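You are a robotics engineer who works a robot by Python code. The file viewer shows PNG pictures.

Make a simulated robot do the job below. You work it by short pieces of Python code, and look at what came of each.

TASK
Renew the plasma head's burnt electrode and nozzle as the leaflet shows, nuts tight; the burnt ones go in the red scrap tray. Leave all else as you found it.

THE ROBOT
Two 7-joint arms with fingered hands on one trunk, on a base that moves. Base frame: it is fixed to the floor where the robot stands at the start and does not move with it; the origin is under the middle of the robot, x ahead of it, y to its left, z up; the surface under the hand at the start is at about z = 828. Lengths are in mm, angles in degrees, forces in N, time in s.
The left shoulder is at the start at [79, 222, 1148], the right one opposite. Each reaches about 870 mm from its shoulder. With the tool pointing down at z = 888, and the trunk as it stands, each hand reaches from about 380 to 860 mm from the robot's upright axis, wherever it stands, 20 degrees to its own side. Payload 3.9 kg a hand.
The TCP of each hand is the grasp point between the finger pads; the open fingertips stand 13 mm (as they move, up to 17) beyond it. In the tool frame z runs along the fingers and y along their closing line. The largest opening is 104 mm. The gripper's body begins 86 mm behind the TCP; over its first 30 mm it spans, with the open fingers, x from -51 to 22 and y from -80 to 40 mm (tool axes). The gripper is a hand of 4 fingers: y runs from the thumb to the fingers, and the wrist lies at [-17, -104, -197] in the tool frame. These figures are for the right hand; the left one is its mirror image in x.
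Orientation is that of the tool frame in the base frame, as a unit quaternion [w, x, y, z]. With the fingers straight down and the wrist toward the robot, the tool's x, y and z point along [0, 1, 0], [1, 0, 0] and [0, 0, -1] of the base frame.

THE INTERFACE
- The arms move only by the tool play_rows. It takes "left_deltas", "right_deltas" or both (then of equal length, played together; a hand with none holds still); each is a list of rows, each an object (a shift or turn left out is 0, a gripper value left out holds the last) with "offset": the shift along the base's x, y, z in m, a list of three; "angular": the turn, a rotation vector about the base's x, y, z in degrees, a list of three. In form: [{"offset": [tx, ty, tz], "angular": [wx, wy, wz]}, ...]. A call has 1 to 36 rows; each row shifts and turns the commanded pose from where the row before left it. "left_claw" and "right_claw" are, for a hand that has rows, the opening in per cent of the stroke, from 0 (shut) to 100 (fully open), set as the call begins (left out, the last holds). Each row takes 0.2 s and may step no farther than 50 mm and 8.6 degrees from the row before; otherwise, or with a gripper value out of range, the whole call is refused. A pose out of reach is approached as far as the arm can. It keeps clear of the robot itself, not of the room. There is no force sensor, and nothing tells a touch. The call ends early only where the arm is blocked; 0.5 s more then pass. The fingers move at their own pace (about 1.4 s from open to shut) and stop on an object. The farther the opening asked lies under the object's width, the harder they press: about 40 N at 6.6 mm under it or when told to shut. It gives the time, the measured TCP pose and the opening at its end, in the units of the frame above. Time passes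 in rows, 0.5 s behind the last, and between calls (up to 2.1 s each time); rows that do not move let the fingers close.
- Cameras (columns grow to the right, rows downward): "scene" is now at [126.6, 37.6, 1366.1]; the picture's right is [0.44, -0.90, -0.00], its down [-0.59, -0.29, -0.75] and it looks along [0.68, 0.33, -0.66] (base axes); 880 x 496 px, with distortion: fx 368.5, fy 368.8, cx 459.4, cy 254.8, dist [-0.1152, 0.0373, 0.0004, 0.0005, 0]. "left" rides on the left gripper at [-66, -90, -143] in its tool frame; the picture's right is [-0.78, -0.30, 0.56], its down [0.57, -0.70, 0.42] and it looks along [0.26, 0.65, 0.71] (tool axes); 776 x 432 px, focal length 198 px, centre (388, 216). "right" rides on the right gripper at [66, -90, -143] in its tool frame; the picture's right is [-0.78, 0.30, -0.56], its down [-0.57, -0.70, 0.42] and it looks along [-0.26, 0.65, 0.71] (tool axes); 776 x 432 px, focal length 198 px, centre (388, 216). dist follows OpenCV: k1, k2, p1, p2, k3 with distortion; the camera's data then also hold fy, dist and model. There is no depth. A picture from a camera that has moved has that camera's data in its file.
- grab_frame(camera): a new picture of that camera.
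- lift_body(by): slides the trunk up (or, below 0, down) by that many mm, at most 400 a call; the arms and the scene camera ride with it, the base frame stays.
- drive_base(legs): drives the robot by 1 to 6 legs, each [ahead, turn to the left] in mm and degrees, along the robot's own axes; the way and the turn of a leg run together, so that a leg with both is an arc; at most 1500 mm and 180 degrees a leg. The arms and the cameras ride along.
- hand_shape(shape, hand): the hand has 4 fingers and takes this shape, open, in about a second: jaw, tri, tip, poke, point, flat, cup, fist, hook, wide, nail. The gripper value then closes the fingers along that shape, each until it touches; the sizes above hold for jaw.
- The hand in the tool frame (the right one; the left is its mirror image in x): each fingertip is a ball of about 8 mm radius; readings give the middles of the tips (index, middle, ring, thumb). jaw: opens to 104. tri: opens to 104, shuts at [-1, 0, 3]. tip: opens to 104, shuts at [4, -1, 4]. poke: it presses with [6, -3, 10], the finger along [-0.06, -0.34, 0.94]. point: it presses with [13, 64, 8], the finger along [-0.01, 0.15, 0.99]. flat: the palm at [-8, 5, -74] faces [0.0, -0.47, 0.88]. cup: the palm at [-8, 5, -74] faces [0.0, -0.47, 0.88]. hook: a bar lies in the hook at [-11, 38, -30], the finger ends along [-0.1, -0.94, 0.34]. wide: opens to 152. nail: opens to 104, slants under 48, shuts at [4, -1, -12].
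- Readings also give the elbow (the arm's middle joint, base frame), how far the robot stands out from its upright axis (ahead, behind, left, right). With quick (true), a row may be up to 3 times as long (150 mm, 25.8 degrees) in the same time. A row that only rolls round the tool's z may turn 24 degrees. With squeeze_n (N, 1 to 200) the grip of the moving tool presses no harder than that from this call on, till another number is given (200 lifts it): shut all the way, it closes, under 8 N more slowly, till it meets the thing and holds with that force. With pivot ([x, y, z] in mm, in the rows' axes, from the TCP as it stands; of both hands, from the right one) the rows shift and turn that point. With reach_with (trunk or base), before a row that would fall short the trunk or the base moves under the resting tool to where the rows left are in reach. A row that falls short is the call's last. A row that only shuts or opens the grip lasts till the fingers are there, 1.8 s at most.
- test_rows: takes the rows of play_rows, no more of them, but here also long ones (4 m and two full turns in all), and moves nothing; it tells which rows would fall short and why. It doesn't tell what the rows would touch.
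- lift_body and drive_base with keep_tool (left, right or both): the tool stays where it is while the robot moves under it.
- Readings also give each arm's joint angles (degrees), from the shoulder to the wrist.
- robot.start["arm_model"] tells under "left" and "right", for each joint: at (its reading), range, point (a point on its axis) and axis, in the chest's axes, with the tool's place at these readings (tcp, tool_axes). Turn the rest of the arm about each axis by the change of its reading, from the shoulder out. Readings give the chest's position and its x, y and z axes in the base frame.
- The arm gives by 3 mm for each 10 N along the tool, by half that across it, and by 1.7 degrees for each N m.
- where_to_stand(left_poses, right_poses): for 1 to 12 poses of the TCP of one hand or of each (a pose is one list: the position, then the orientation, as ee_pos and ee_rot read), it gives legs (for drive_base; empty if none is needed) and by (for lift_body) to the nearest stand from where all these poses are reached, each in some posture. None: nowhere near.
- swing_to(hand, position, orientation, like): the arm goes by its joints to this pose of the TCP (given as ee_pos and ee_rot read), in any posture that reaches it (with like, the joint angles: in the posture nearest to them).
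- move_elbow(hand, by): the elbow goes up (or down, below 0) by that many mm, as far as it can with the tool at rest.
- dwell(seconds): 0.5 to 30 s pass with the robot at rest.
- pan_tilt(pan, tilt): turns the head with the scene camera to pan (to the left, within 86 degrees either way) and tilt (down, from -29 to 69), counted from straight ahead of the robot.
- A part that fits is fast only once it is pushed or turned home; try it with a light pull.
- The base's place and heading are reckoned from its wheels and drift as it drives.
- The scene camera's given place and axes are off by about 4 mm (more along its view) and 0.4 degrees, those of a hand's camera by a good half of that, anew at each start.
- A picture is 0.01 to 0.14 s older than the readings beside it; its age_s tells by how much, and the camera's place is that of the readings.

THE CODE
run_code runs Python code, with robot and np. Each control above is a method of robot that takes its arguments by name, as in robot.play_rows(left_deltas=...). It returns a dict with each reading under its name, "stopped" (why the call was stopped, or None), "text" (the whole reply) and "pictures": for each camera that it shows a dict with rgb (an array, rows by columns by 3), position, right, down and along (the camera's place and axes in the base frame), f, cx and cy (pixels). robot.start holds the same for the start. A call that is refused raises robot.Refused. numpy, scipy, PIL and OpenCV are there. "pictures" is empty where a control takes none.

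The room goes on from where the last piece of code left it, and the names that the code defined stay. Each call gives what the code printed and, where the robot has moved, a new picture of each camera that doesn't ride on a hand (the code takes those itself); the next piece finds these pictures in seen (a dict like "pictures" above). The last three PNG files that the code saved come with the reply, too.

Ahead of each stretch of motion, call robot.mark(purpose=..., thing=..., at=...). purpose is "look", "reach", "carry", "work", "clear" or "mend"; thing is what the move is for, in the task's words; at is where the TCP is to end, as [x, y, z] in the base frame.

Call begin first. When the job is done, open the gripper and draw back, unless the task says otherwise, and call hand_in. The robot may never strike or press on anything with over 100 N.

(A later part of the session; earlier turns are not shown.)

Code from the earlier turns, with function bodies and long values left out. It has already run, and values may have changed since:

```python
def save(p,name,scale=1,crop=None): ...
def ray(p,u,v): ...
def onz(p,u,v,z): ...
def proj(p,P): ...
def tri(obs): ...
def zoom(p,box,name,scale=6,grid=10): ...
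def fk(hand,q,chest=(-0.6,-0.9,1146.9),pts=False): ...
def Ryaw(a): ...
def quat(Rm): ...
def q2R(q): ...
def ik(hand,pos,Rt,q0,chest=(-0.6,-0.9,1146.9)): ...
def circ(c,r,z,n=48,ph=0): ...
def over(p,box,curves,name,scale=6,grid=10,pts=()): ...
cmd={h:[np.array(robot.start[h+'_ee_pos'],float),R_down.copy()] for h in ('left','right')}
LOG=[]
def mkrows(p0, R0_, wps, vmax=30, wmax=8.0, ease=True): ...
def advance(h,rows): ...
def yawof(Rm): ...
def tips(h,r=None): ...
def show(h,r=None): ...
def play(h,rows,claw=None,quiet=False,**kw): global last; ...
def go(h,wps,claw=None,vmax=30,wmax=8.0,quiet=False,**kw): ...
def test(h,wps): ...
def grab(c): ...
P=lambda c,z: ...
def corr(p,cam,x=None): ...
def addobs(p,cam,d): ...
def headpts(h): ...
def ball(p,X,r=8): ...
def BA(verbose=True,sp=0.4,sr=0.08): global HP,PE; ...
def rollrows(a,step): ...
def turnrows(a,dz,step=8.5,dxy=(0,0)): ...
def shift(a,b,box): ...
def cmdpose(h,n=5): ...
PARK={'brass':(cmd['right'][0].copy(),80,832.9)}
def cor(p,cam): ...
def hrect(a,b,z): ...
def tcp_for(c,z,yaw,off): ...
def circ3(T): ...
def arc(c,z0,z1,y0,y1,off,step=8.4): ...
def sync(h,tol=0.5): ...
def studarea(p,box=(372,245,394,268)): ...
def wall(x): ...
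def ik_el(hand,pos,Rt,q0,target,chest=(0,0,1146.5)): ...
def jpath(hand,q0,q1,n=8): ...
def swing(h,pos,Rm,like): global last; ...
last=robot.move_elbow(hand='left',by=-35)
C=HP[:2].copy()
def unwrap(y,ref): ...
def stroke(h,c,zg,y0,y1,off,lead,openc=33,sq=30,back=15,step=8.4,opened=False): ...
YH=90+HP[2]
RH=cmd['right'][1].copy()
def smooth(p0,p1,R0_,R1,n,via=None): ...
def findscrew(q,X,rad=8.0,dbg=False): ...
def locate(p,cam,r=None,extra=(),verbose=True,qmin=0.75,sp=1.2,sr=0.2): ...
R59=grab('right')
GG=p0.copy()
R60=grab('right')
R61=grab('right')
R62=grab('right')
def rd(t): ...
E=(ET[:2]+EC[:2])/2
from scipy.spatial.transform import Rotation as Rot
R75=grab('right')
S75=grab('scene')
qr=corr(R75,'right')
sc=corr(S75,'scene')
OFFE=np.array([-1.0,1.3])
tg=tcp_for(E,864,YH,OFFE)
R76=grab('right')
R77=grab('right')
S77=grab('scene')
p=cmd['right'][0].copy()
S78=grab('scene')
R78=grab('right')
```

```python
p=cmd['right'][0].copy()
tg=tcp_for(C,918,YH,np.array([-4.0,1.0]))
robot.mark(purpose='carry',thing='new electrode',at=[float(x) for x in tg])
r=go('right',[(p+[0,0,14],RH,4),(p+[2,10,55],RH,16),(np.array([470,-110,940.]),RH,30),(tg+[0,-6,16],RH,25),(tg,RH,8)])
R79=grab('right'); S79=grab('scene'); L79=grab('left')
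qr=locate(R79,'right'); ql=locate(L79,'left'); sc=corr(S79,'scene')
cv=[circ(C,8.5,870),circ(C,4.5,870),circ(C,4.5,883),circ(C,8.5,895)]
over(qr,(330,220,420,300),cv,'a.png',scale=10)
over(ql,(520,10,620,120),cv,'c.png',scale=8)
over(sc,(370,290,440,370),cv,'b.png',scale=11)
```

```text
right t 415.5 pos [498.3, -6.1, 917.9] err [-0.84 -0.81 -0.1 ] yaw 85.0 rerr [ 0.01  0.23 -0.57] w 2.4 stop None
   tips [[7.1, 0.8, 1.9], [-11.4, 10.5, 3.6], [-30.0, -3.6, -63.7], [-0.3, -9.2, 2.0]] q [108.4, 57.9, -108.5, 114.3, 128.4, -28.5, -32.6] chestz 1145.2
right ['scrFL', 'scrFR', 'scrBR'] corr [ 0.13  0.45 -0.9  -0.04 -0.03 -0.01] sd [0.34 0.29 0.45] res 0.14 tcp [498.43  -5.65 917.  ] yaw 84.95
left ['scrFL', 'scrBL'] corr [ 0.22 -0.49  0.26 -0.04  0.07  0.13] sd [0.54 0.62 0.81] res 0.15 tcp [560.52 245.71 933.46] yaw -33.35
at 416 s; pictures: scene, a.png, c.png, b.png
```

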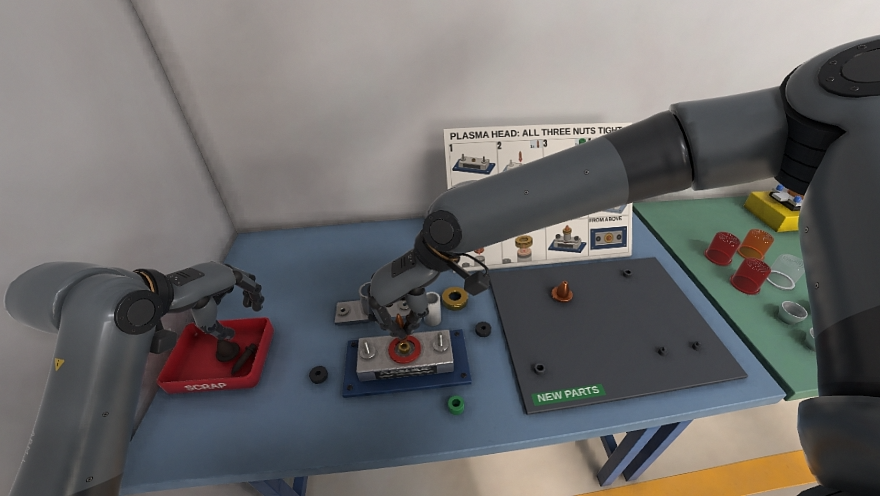

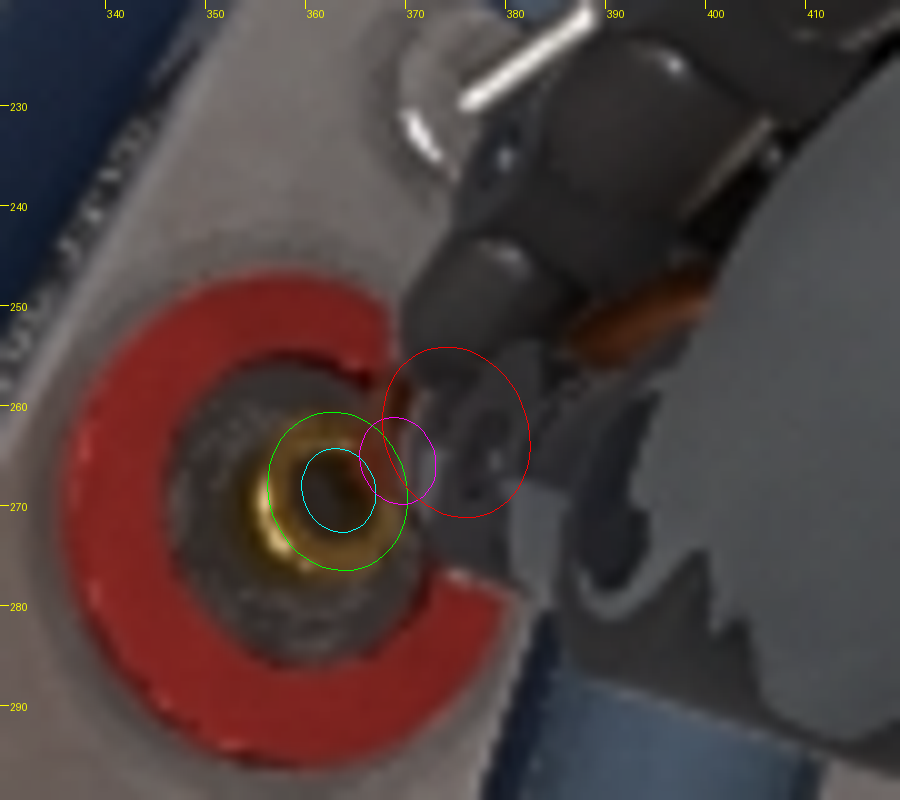

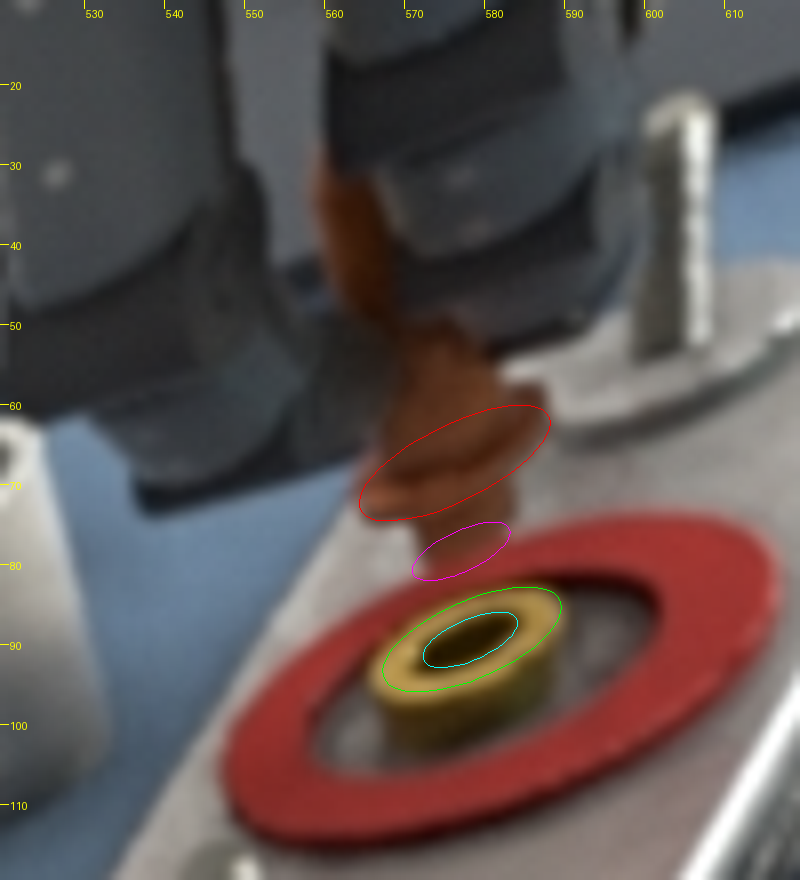

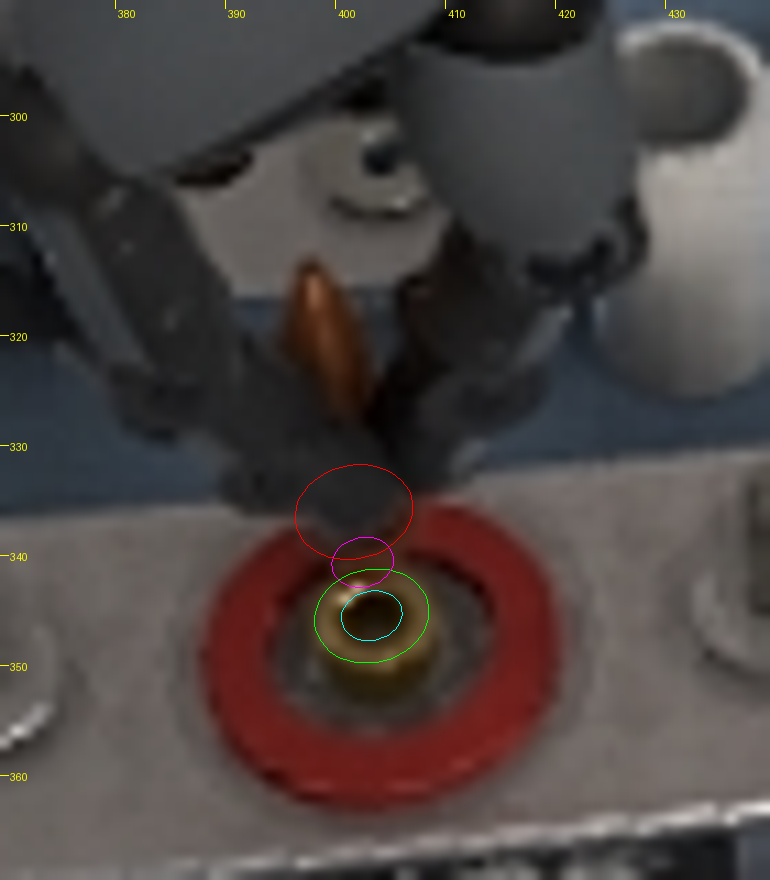

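```python
def elec(base,tilt):
    # base: centre of collar top ; tilt (dx/dz,dy/dz)
    a=np.array([tilt[0],tilt[1],1.]);a/=np.linalg.norm(a)
    u=np.cross([0,1,0],a);u/=np.linalg.norm(u);v=np.cross(a,u)
    th=np.linspace(0,2*np.pi,49)
    def c(h,r): return np.array(base)+h*a+r*(np.outer(np.cos(th),u)+np.outer(np.sin(th),v))
    return [c(-12,4.3),c(-3,8.5),c(0,8.5),c(20,6),c(37.5,6),c(48.6,0.8)]
cv=elec((502.9,-4.5,895.5),(0,0))
over(qr,(350,220,420,290),cv,'a.png',scale=12)
over(ql,(530,0,620,100),cv,'c.png',scale=9)
over(sc,(380,300,425,355),cv,'b.png',scale=15)
```

```text
at 416 s; pictures: a.png, c.png, b.png
```

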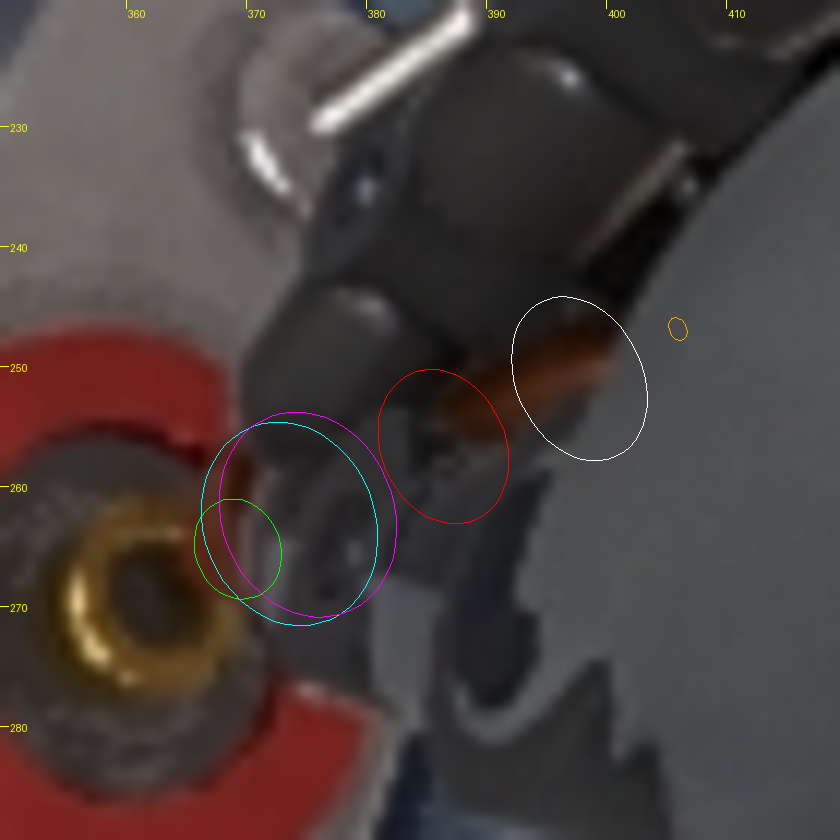

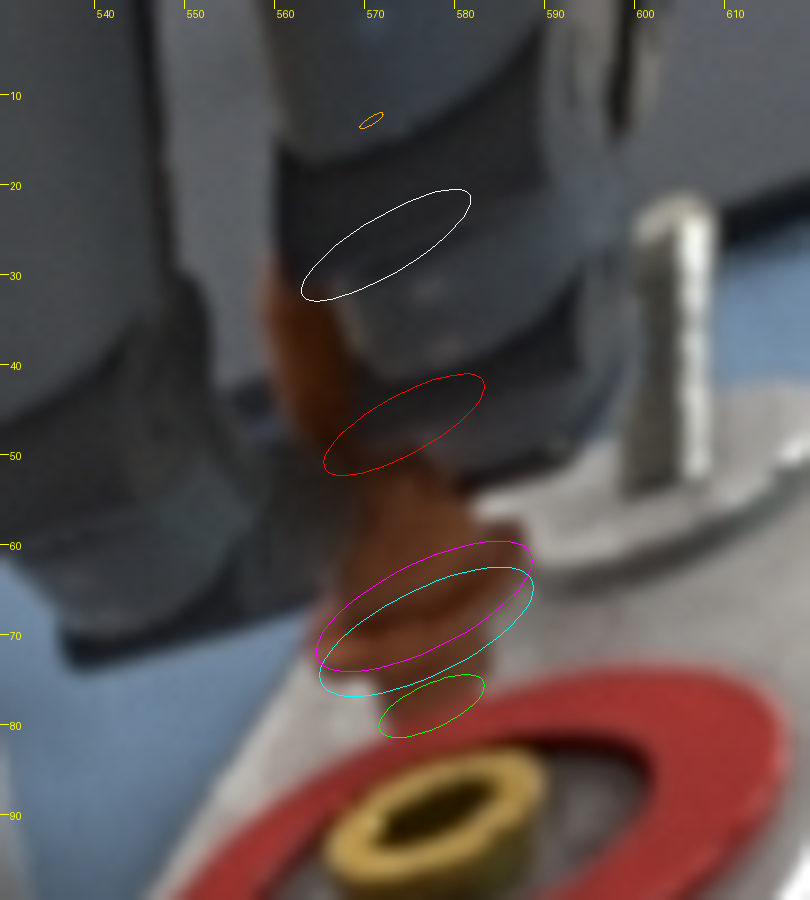

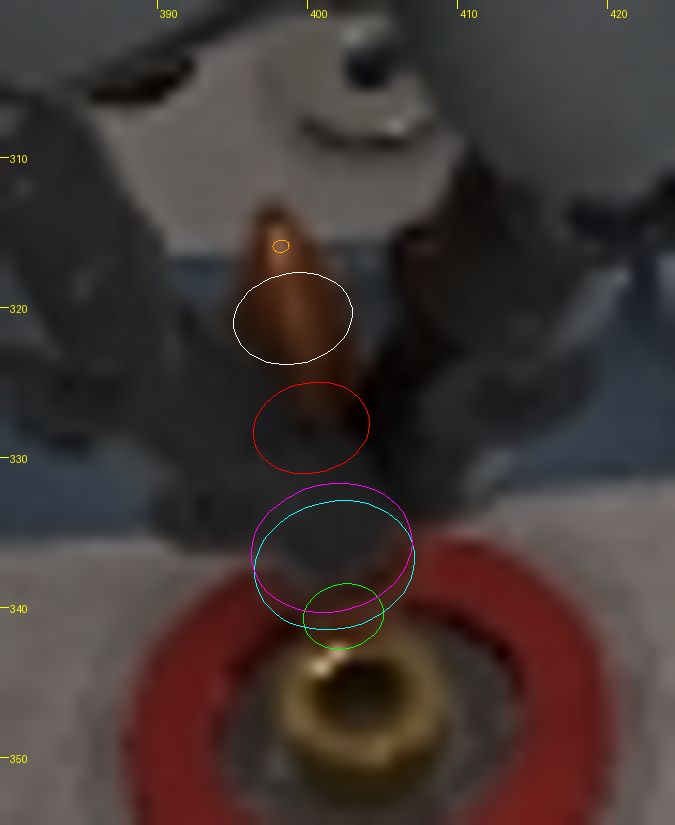

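```python
cv=elec((503.2,-4.5,896.3),(0.078,0.0))
over(qr,(350,220,420,290),cv,'a.png',scale=12)
over(ql,(530,0,620,100),cv,'c.png',scale=9)
over(sc,(380,300,425,355),cv,'b.png',scale=15)
print(cmd['right'][0],cmdpose('right'))
```

```text
[499.14  -5.29 918.  ] [499.06  -5.75 917.9 ]
at 416 s; pictures: scene, a.png, c.png, b.png
```

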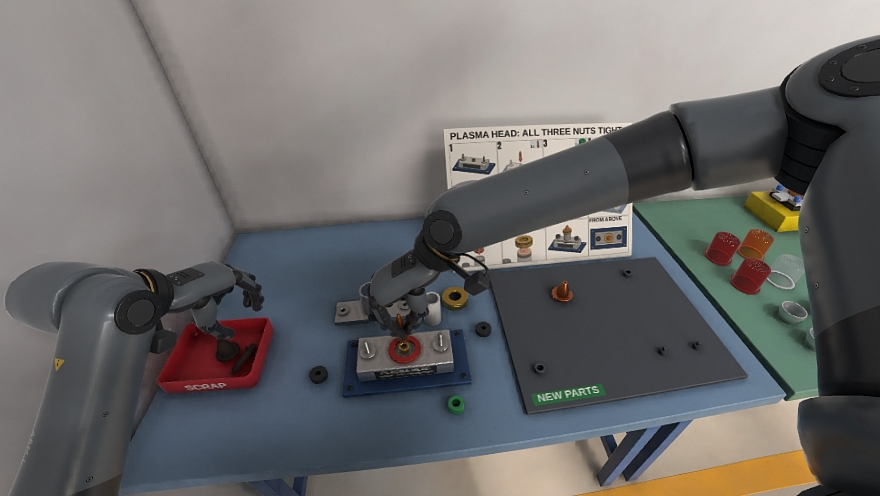

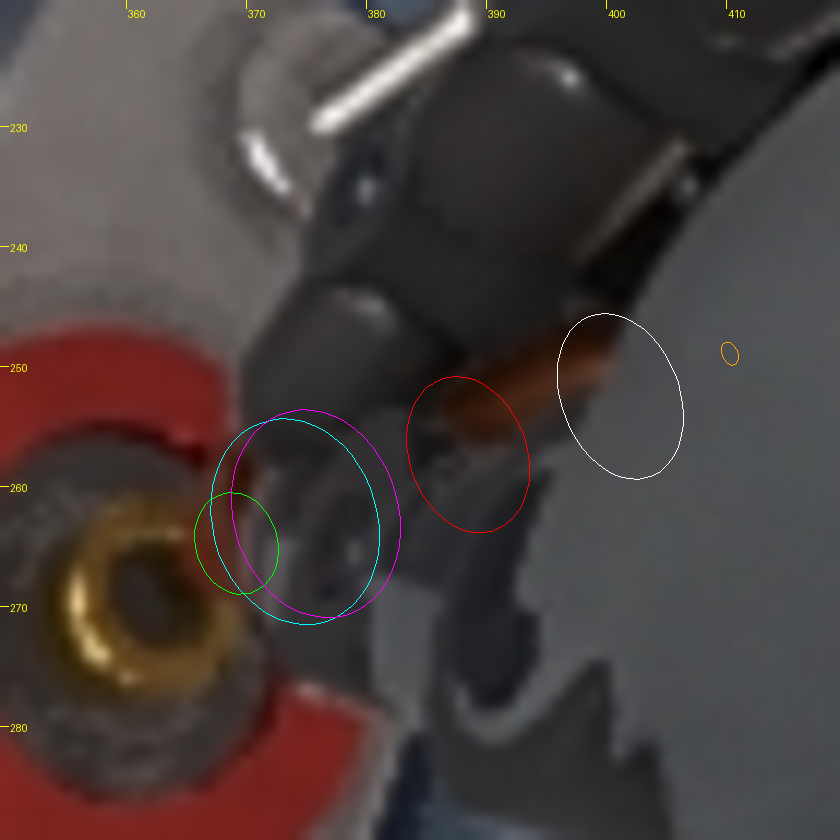

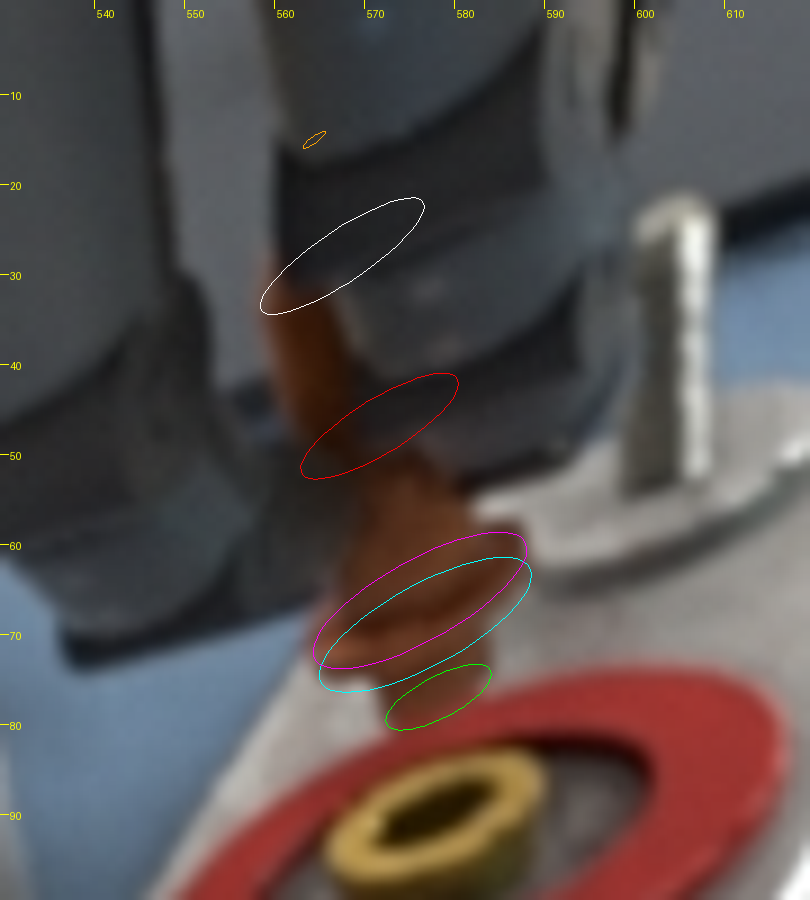

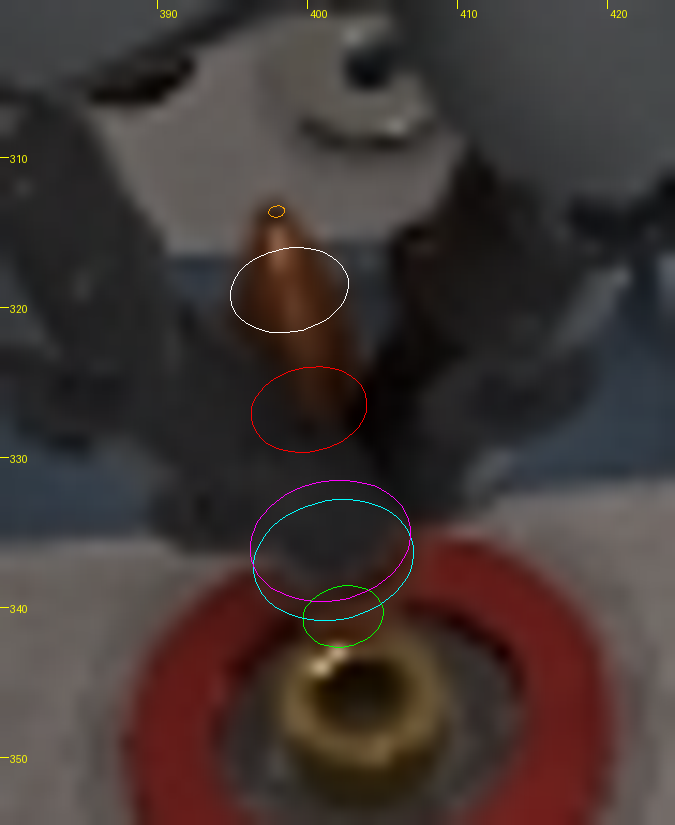

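```python
Q=Rot.from_rotvec([0,np.radians(-4.4),0]).as_matrix()
piv=np.array([502.3,-4.5,884.0]); t0=qr['tcp']
t1=np.array([503.2,-4.6,873.0])+Q@(t0-piv)
d=t1-t0; print(d)
RE=Q@cmd['right'][1]
tg=cmd['right'][0]+d
robot.mark(purpose='carry',thing='new electrode',at=[float(tg[0]),float(tg[1]),float(tg[2]-12)])
r=go('right',[(tg,RE,4)])
R80=grab('right'); S80=grab('scene'); L80=grab('left')
qr=locate(R80,'right'); sc=corr(S80,'scene')
ql2=dict(ql); ql2['rgb']=L80['rgb']
cv=elec((503.2,-4.6,885.3),(0,0))
over(qr,(350,220,420,290),cv,'a.png',scale=12)
over(ql2,(530,10,620,110),cv,'c.png',scale=9)
over(sc,(380,305,425,360),cv,'b.png',scale=15)
```

```text
[ -1.62  -0.1  -11.39]
right t 416.5 pos [497.5, -5.6, 906.0] err [-0.01 -0.21 -0.61] yaw 85.0 rerr [-0.14  0.16 -0.58] w 2.9 stop None
   tips [[7.1, 0.8, 1.9], [-11.4, 10.5, 3.6], [-30.0, -3.6, -63.7], [-0.3, -9.2, 2.0]] q [112.5, 56.8, -115.0, 118.4, 121.8, -20.3, -28.0] chestz 1145.2
right ['scrFL', 'scrFR', 'scrBR'] corr [-0.18 -0.   -0.24 -0.06 -0.02 -0.01] sd [0.3  0.25 0.42] res 0.10 tcp [497.32  -5.6  905.76] yaw 84.95
at 417 s; pictures: scene, a.png, c.png, b.png
```

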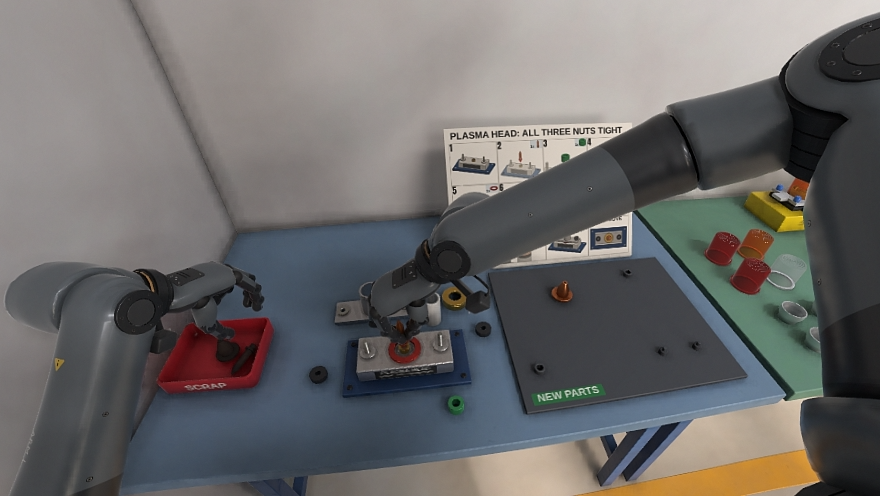

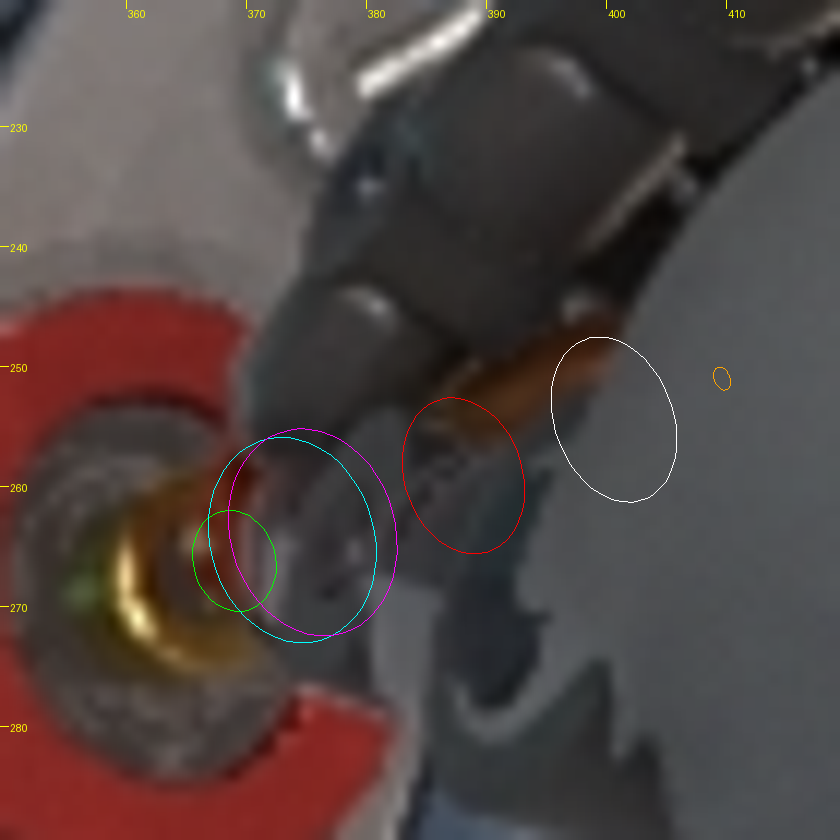

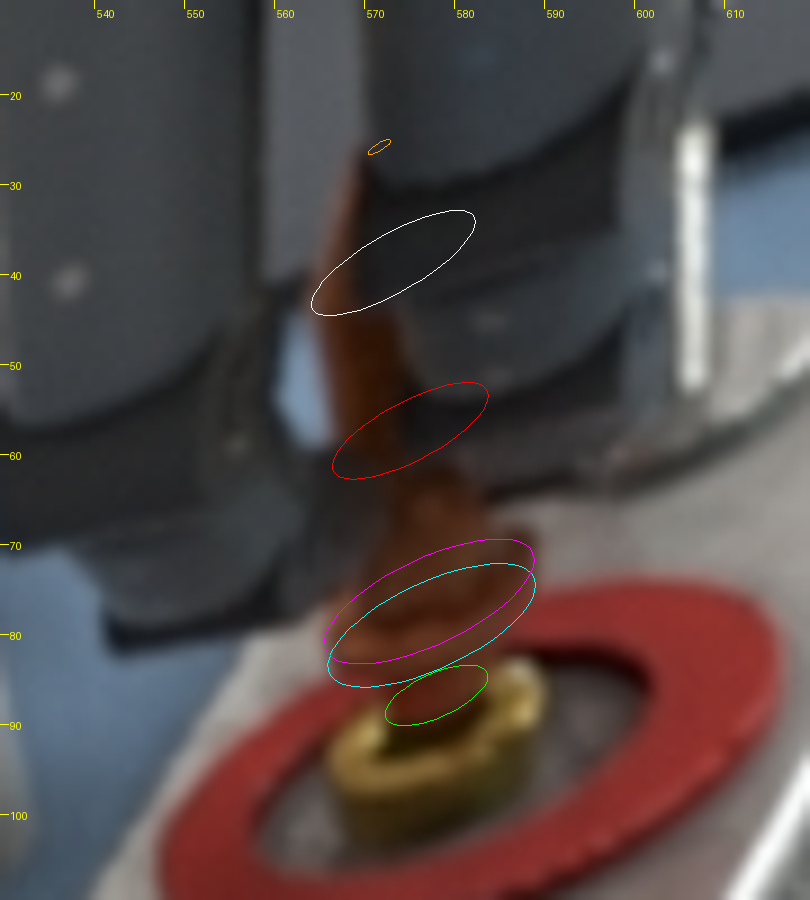

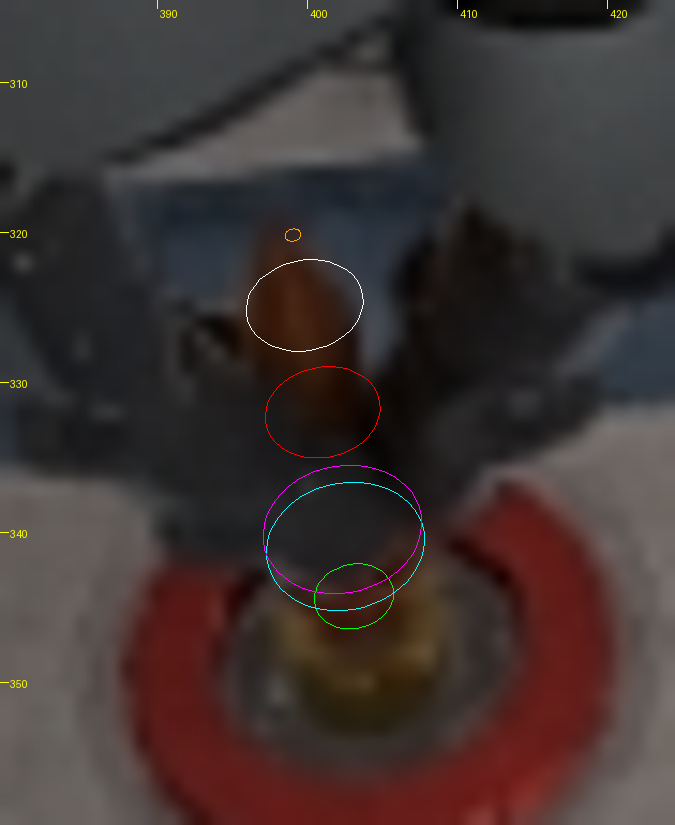

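```python
p=cmd['right'][0].copy()
robot.mark(purpose='work',thing='new electrode',at=[float(p[0]),float(p[1]),float(p[2]-14)])
r=go('right',[(p+[-0.3,-0.4,-2],RE,2),(p+[-0.3,-0.4,-14],RE,2)])
R81=grab('right'); S81=grab('scene'); L81=grab('left')
qr=locate(R81,'right'); sc=corr(S81,'scene')
ql2=dict(ql); ql2['rgb']=L81['rgb']
cv=elec((503.2,-4.6,873.5),(0,0))
over(qr,(350,220,420,290),cv,'a.png',scale=12)
over(ql2,(530,20,620,120),cv,'c.png',scale=9)
over(sc,(380,310,425,365),cv,'b.png',scale=15)
```

```text
right t 418.6 pos [498.1, -5.5, 893.2] err [0.89 0.29 0.59] yaw 84.8 rerr [-0.02  0.16 -0.69] w 3.1 stop None
   tips [[7.1, 0.8, 1.9], [-11.4, 10.5, 3.6], [-30.0, -3.6, -63.7], [-0.2, -7.7, 2.1]] q [112.1, 55.2, -116.8, 117.8, 121.8, -18.1, -28.6] chestz 1145.2
right ['scrFL', 'scrFR', 'scrBR'] corr [ 0.08  0.    0.12 -0.02 -0.05  0.01] sd [0.27 0.21 0.39] res 0.17 tcp [498.18  -5.5  893.32] yaw 84.86
at 419 s; pictures: scene, a.png, c.png, b.png
```

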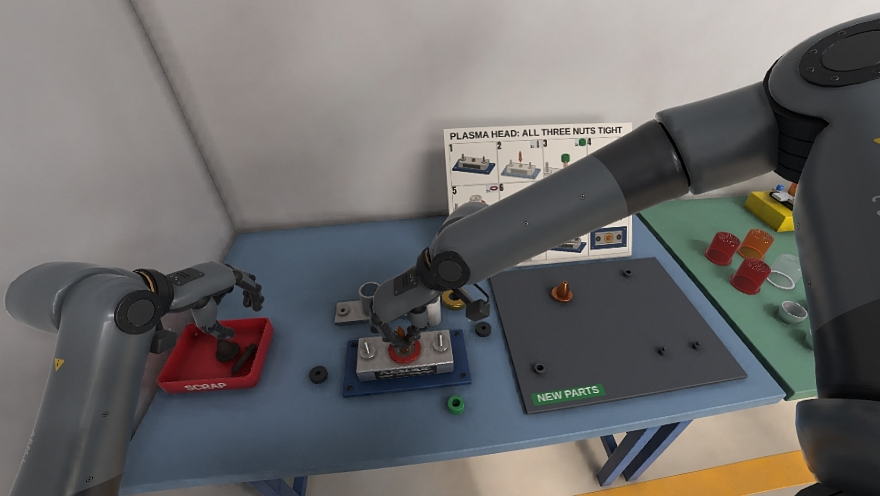

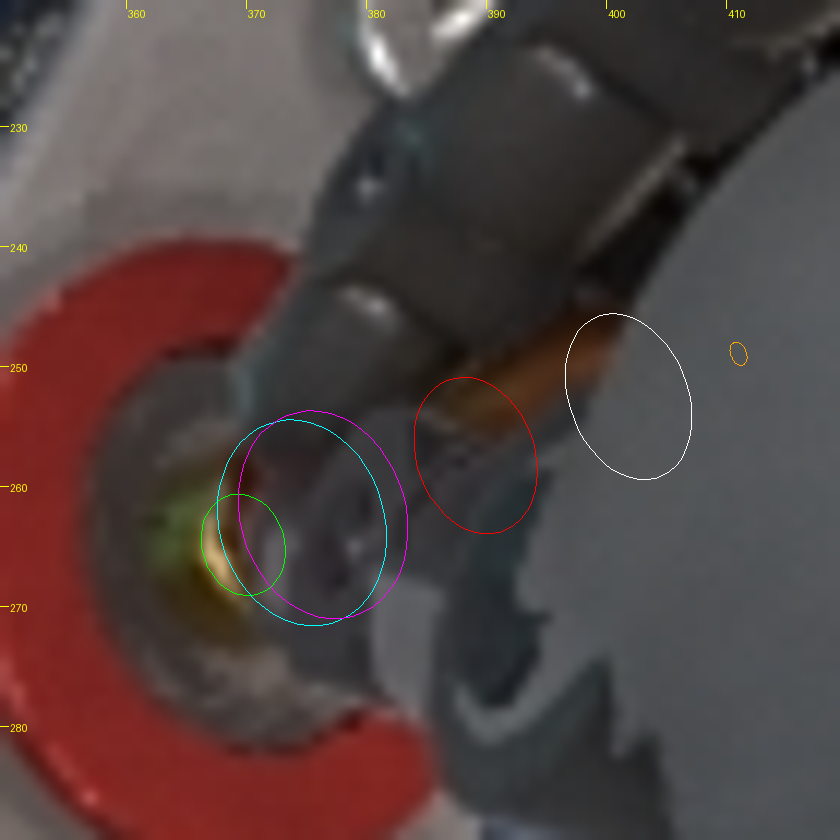

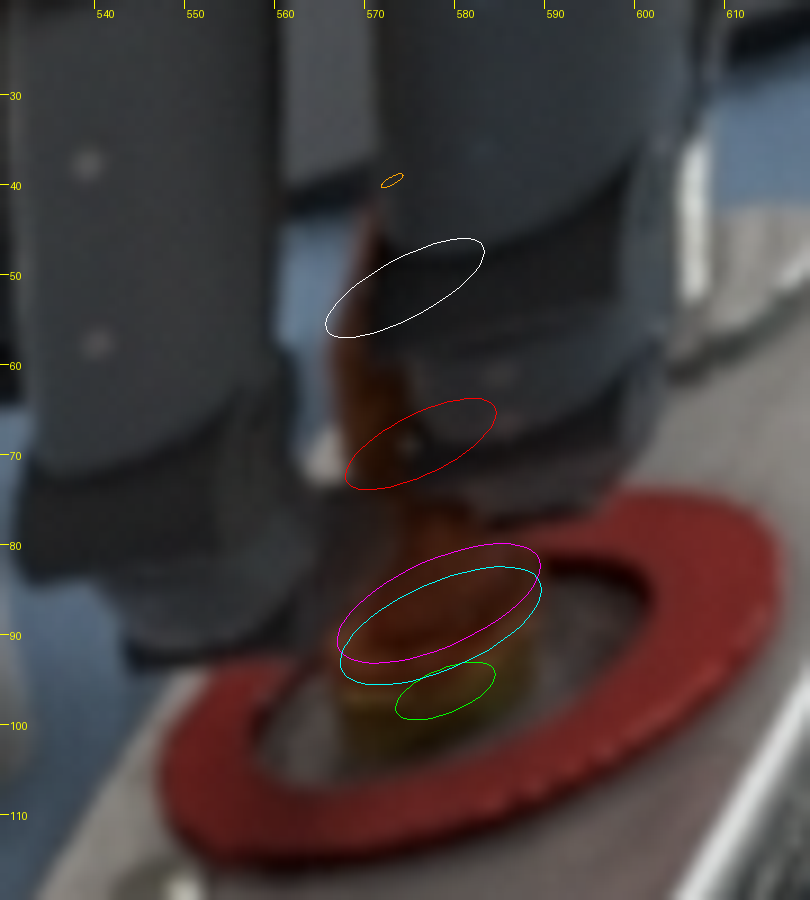

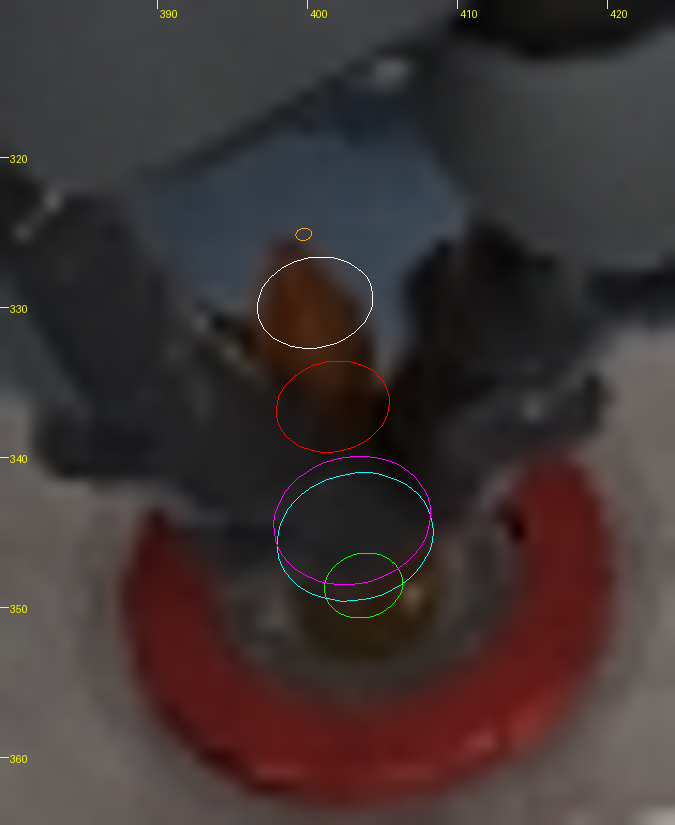

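```python
p=cmd['right'][0].copy()
robot.mark(purpose='work',thing='new electrode',at=[float(p[0]),float(p[1]),float(p[2]-3)])
r=go('right',[(p+[0.5,0,-3.5],RE,2)])
L82=grab('left'); R82=grab('right'); locate(R82,'right')
print(cmdpose('right'))
r=go('right',[(p+[0.5,0,4],RE,3)])
L83=grab('left'); R83=grab('right'); locate(R83,'right')
from PIL import Image
def strip(ps,box,name,scale=8):
    ims=[Image.fromarray(np.asarray(x['rgb']).astype(np.uint8)).crop(box).resize(((box[2]-box[0])*scale,(box[3]-box[1])*scale),Image.BICUBIC) for x in ps]
    W=sum(i.width for i in ims)+6*(len(ims)-1); o=Image.new('RGB',(W,ims[0].height),'white'); x=0
    for i in ims: o.paste(i,(x,0)); x+=i.width+6
    o.save(name)
strip([L81,L82,L83],(550,30,605,115),'a.png',9)
```

```text
right t 419.5 pos [498.3, -5.8, 892.7] err [ 0.59 -0.01  3.59] yaw 85.0 rerr [ 0.08  0.04 -0.57] w 2.4 stop None
   tips [[6.8, 0.5, 1.8], [-11.2, 10.6, 3.4], [-30.0, -3.6, -63.7], [-0.2, -7.9, 1.4]] q [111.9, 55.3, -116.8, 117.8, 121.5, -17.8, -28.7] chestz 1146.4
right ['scrFR', 'scrBR'] corr [-0.6  -0.32  0.19 -0.02  0.    0.08] sd [0.34 0.23 0.7 ] res 0.06 tcp [497.7   -6.12 892.89] yaw 85.05
[497.5   -6.18 889.21]
right t 420.6 pos [498.1, -6.1, 895.2] err [ 0.39 -0.31 -1.41] yaw 84.8 rerr [-0.02  0.16 -0.69] w 3.7 stop None
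   tips [[7.2, 0.5, 2.1], [-10.7, 10.7, 4.2], [-30.0, -3.6, -63.7], [-0.5, -6.9, 0.8]] q [112.2, 55.8, -116.5, 118.2, 121.6, -18.4, -28.4] chestz 1144.4
right ['scrFL', 'scrFR', 'scrBR'] corr [ 1.04  0.28  0.14 -0.02 -0.04  0.07] sd [0.27 0.22 0.4 ] res 0.05 tcp [499.14  -5.82 895.34] yaw 84.92
at 421 s; pictures: scene, a.png
```

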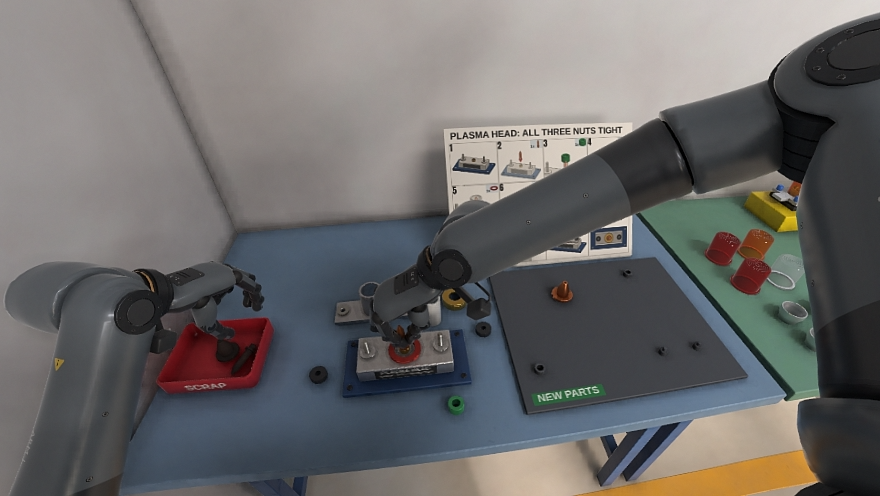

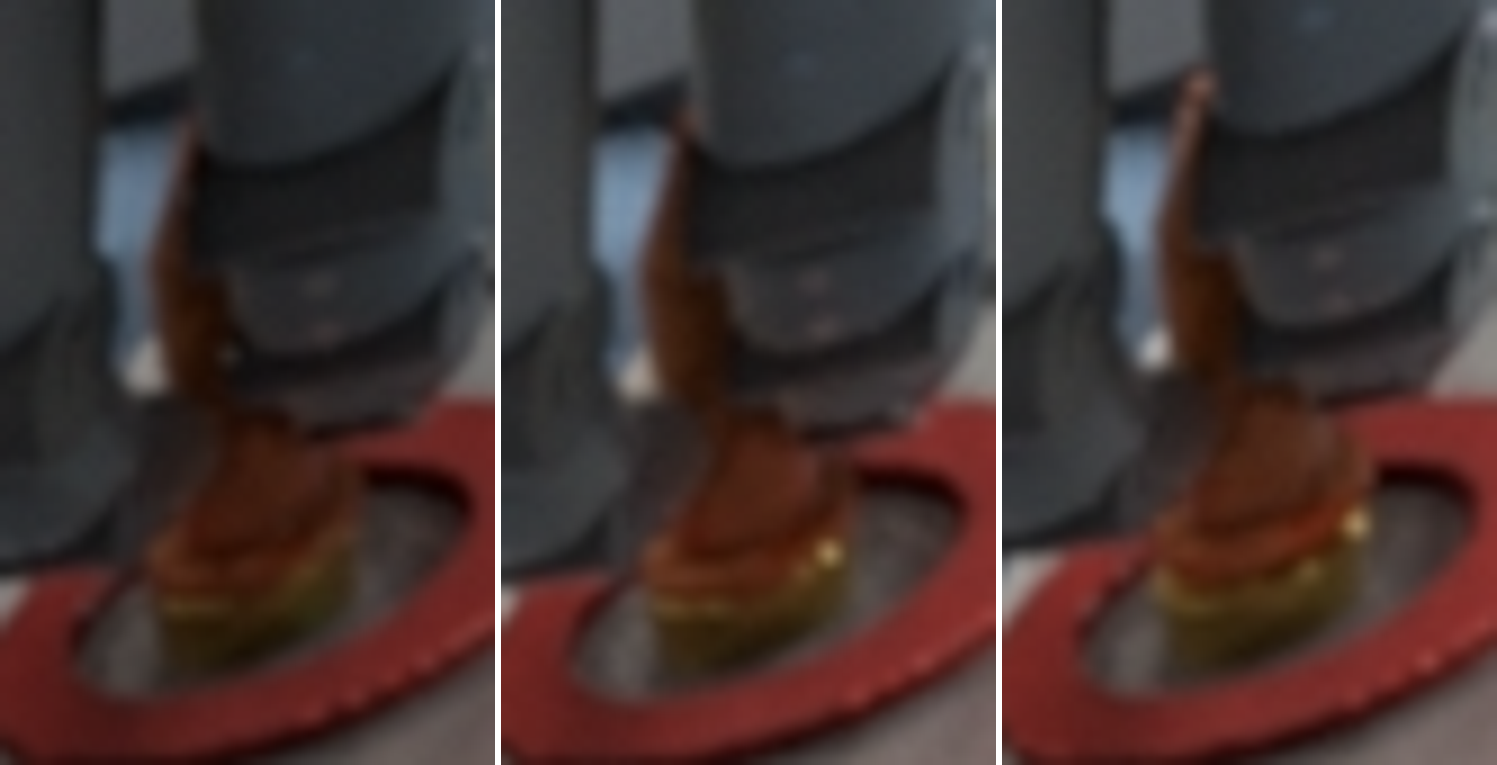

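```python
p=cmd['right'][0].copy()
robot.mark(purpose='work',thing='new electrode',at=[float(p[0]),float(p[1]),float(p[2]-5)])
r=go('right',[(p+[-0.3,0,-5.5],RE,2)])
gp,RG,gz=PARK['green']
robot.mark(purpose='clear',thing='new electrode',at=[float(p[0]),float(p[1]),945.])
r=play('right',[{},{}],claw=32)
p=cmd['right'][0].copy()
robot.mark(purpose='reach',thing='green ring',at=[405.,-72.,833.2])
r=go('right',[(p+[1.5,0,18],RE,10),(np.array([499,-6,942.]),RH,20),(np.array([440,-45,935.]),Ryaw(95),30),(np.array([405,-72,875.]),RG,25),(np.array([405,-72,850.]),RG,14)])
R84=grab('right'); S84=grab('scene'); L84=grab('left')
ql=locate(L84,'left')
cv=elec((503.2,-4.6,873.5),(0,0))
over(ql,(530,20,620,120),cv,'c.png',scale=9)
qr=corr(R84,'right')
G=np.array([405,-72.])+ (RG@np.array([-0.7,2.2,0]))[:2]
over(qr,(320,210,430,310),[circ(G,12,838.3),circ(G,12,822.3)],'a.png',scale=8)
```

```text
right t 421.7 pos [497.9, -5.4, 891.6] err [0.49 0.39 0.49] yaw 85.0 rerr [-0.03  0.16 -0.58] w 3.0 stop None
   tips [[7.2, 0.5, 2.1], [-11.6, 11.0, 3.8], [-30.0, -3.6, -63.7], [-0.3, -7.6, 1.0]] q [112.0, 55.3, -116.8, 118.0, 121.1, -17.9, -28.2] chestz 1144.4
right t 423.3 pos [496.9, -7.2, 891.0] err [-0.51 -1.41 -0.11] yaw 84.8 rerr [-0.02  0.39 -0.69] w 33.5 stop None
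   tips [[9.2, 23.6, 4.8], [-10.8, 24.5, 4.2], [-29.3, -7.0, -54.2], [0.1, -25.0, 3.1]] q [111.8, 55.2, -116.9, 117.9, 121.1, -17.9, -28.2] chestz 1145.9
right t 426.2 pos [404.8, -73.3, 851.3] err [-0.2 -1.3  1.3] yaw 99.4 rerr [ 0.07  0.47 -0.6 ] w 33.2 stop None
   tips [[9.2, 23.6, 4.8], [-10.8, 24.5, 4.2], [-29.3, -7.0, -54.2], [0.1, -25.0, 3.1]] q [99.8, 70.0, -112.3, 129.3, 123.9, -28.3, -50.8] chestz 1145.3
left ['scrFL', 'scrBL'] corr [ 0.47 -0.24  0.63 -0.06  0.03  0.12] sd [0.55 0.62 0.81] res 0.09 tcp [559.47 244.46 935.93] yaw -33.35
at 426 s; pictures: scene, c.png, a.png
```

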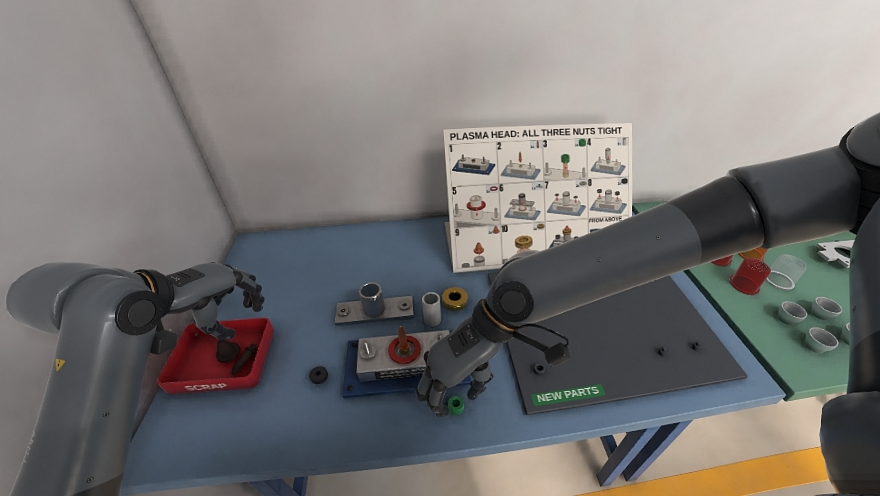

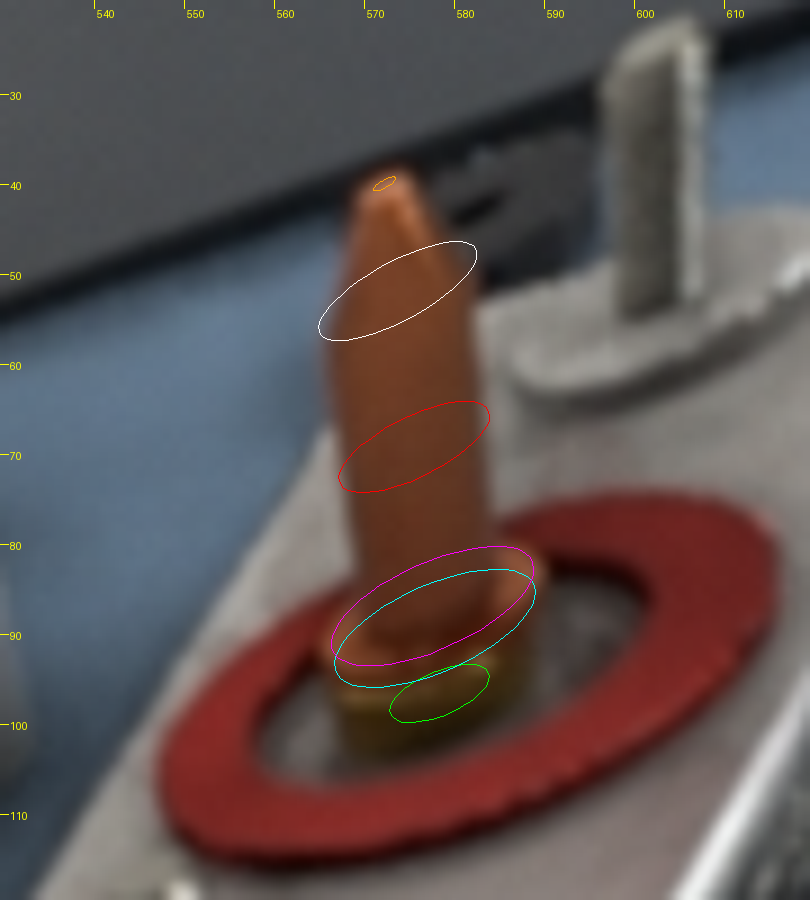

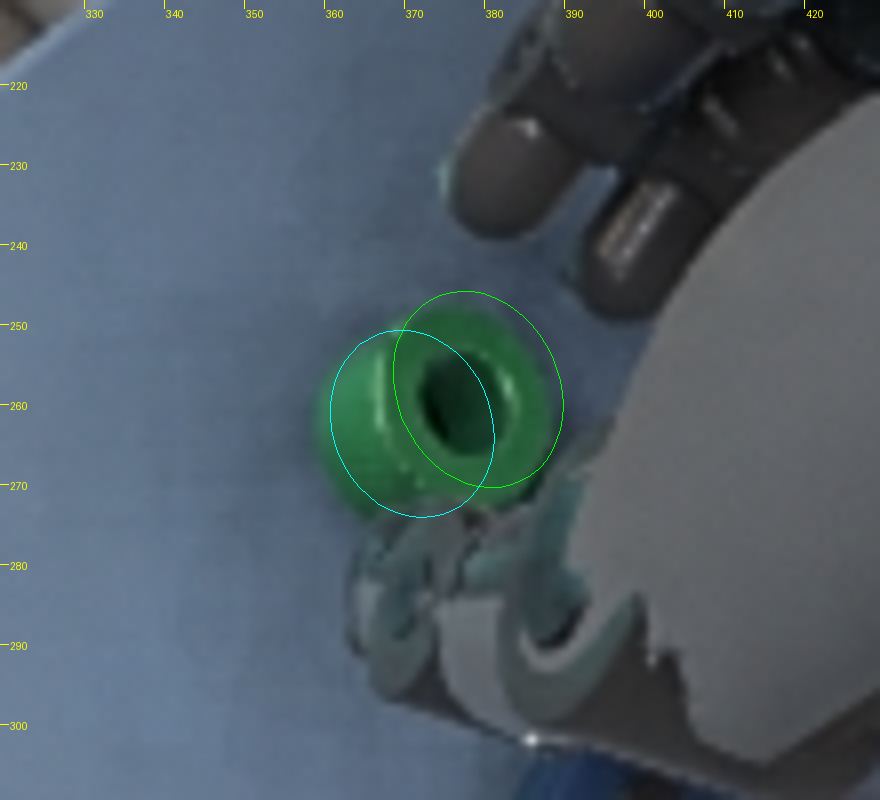

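```python
g=onz(qr,377.5,259.8,838.3); print(g)
tcp=np.array(last['right_ee_pos']); print(tcp, RG.T@(g-tcp))
sc=corr(S84,'scene')
over(sc,(435,380,480,425),[circ(g[:2],12,838.3),circ(g[:2],12,822.3)],'b.png',scale=14)
strip([R59,R60,R61,R62],(345,225,410,295),'a.png',6)
for x in LOG[-1:]: print(type(x))
print(GG)
```

```text
[404.5  -72.89 838.3 ]
[404.8 -73.3 851.3] [ 0.22  0.46 13.  ]
<class 'dict'>
[503.08  -6.04 886.25]
at 426 s; pictures: b.png, a.png
```

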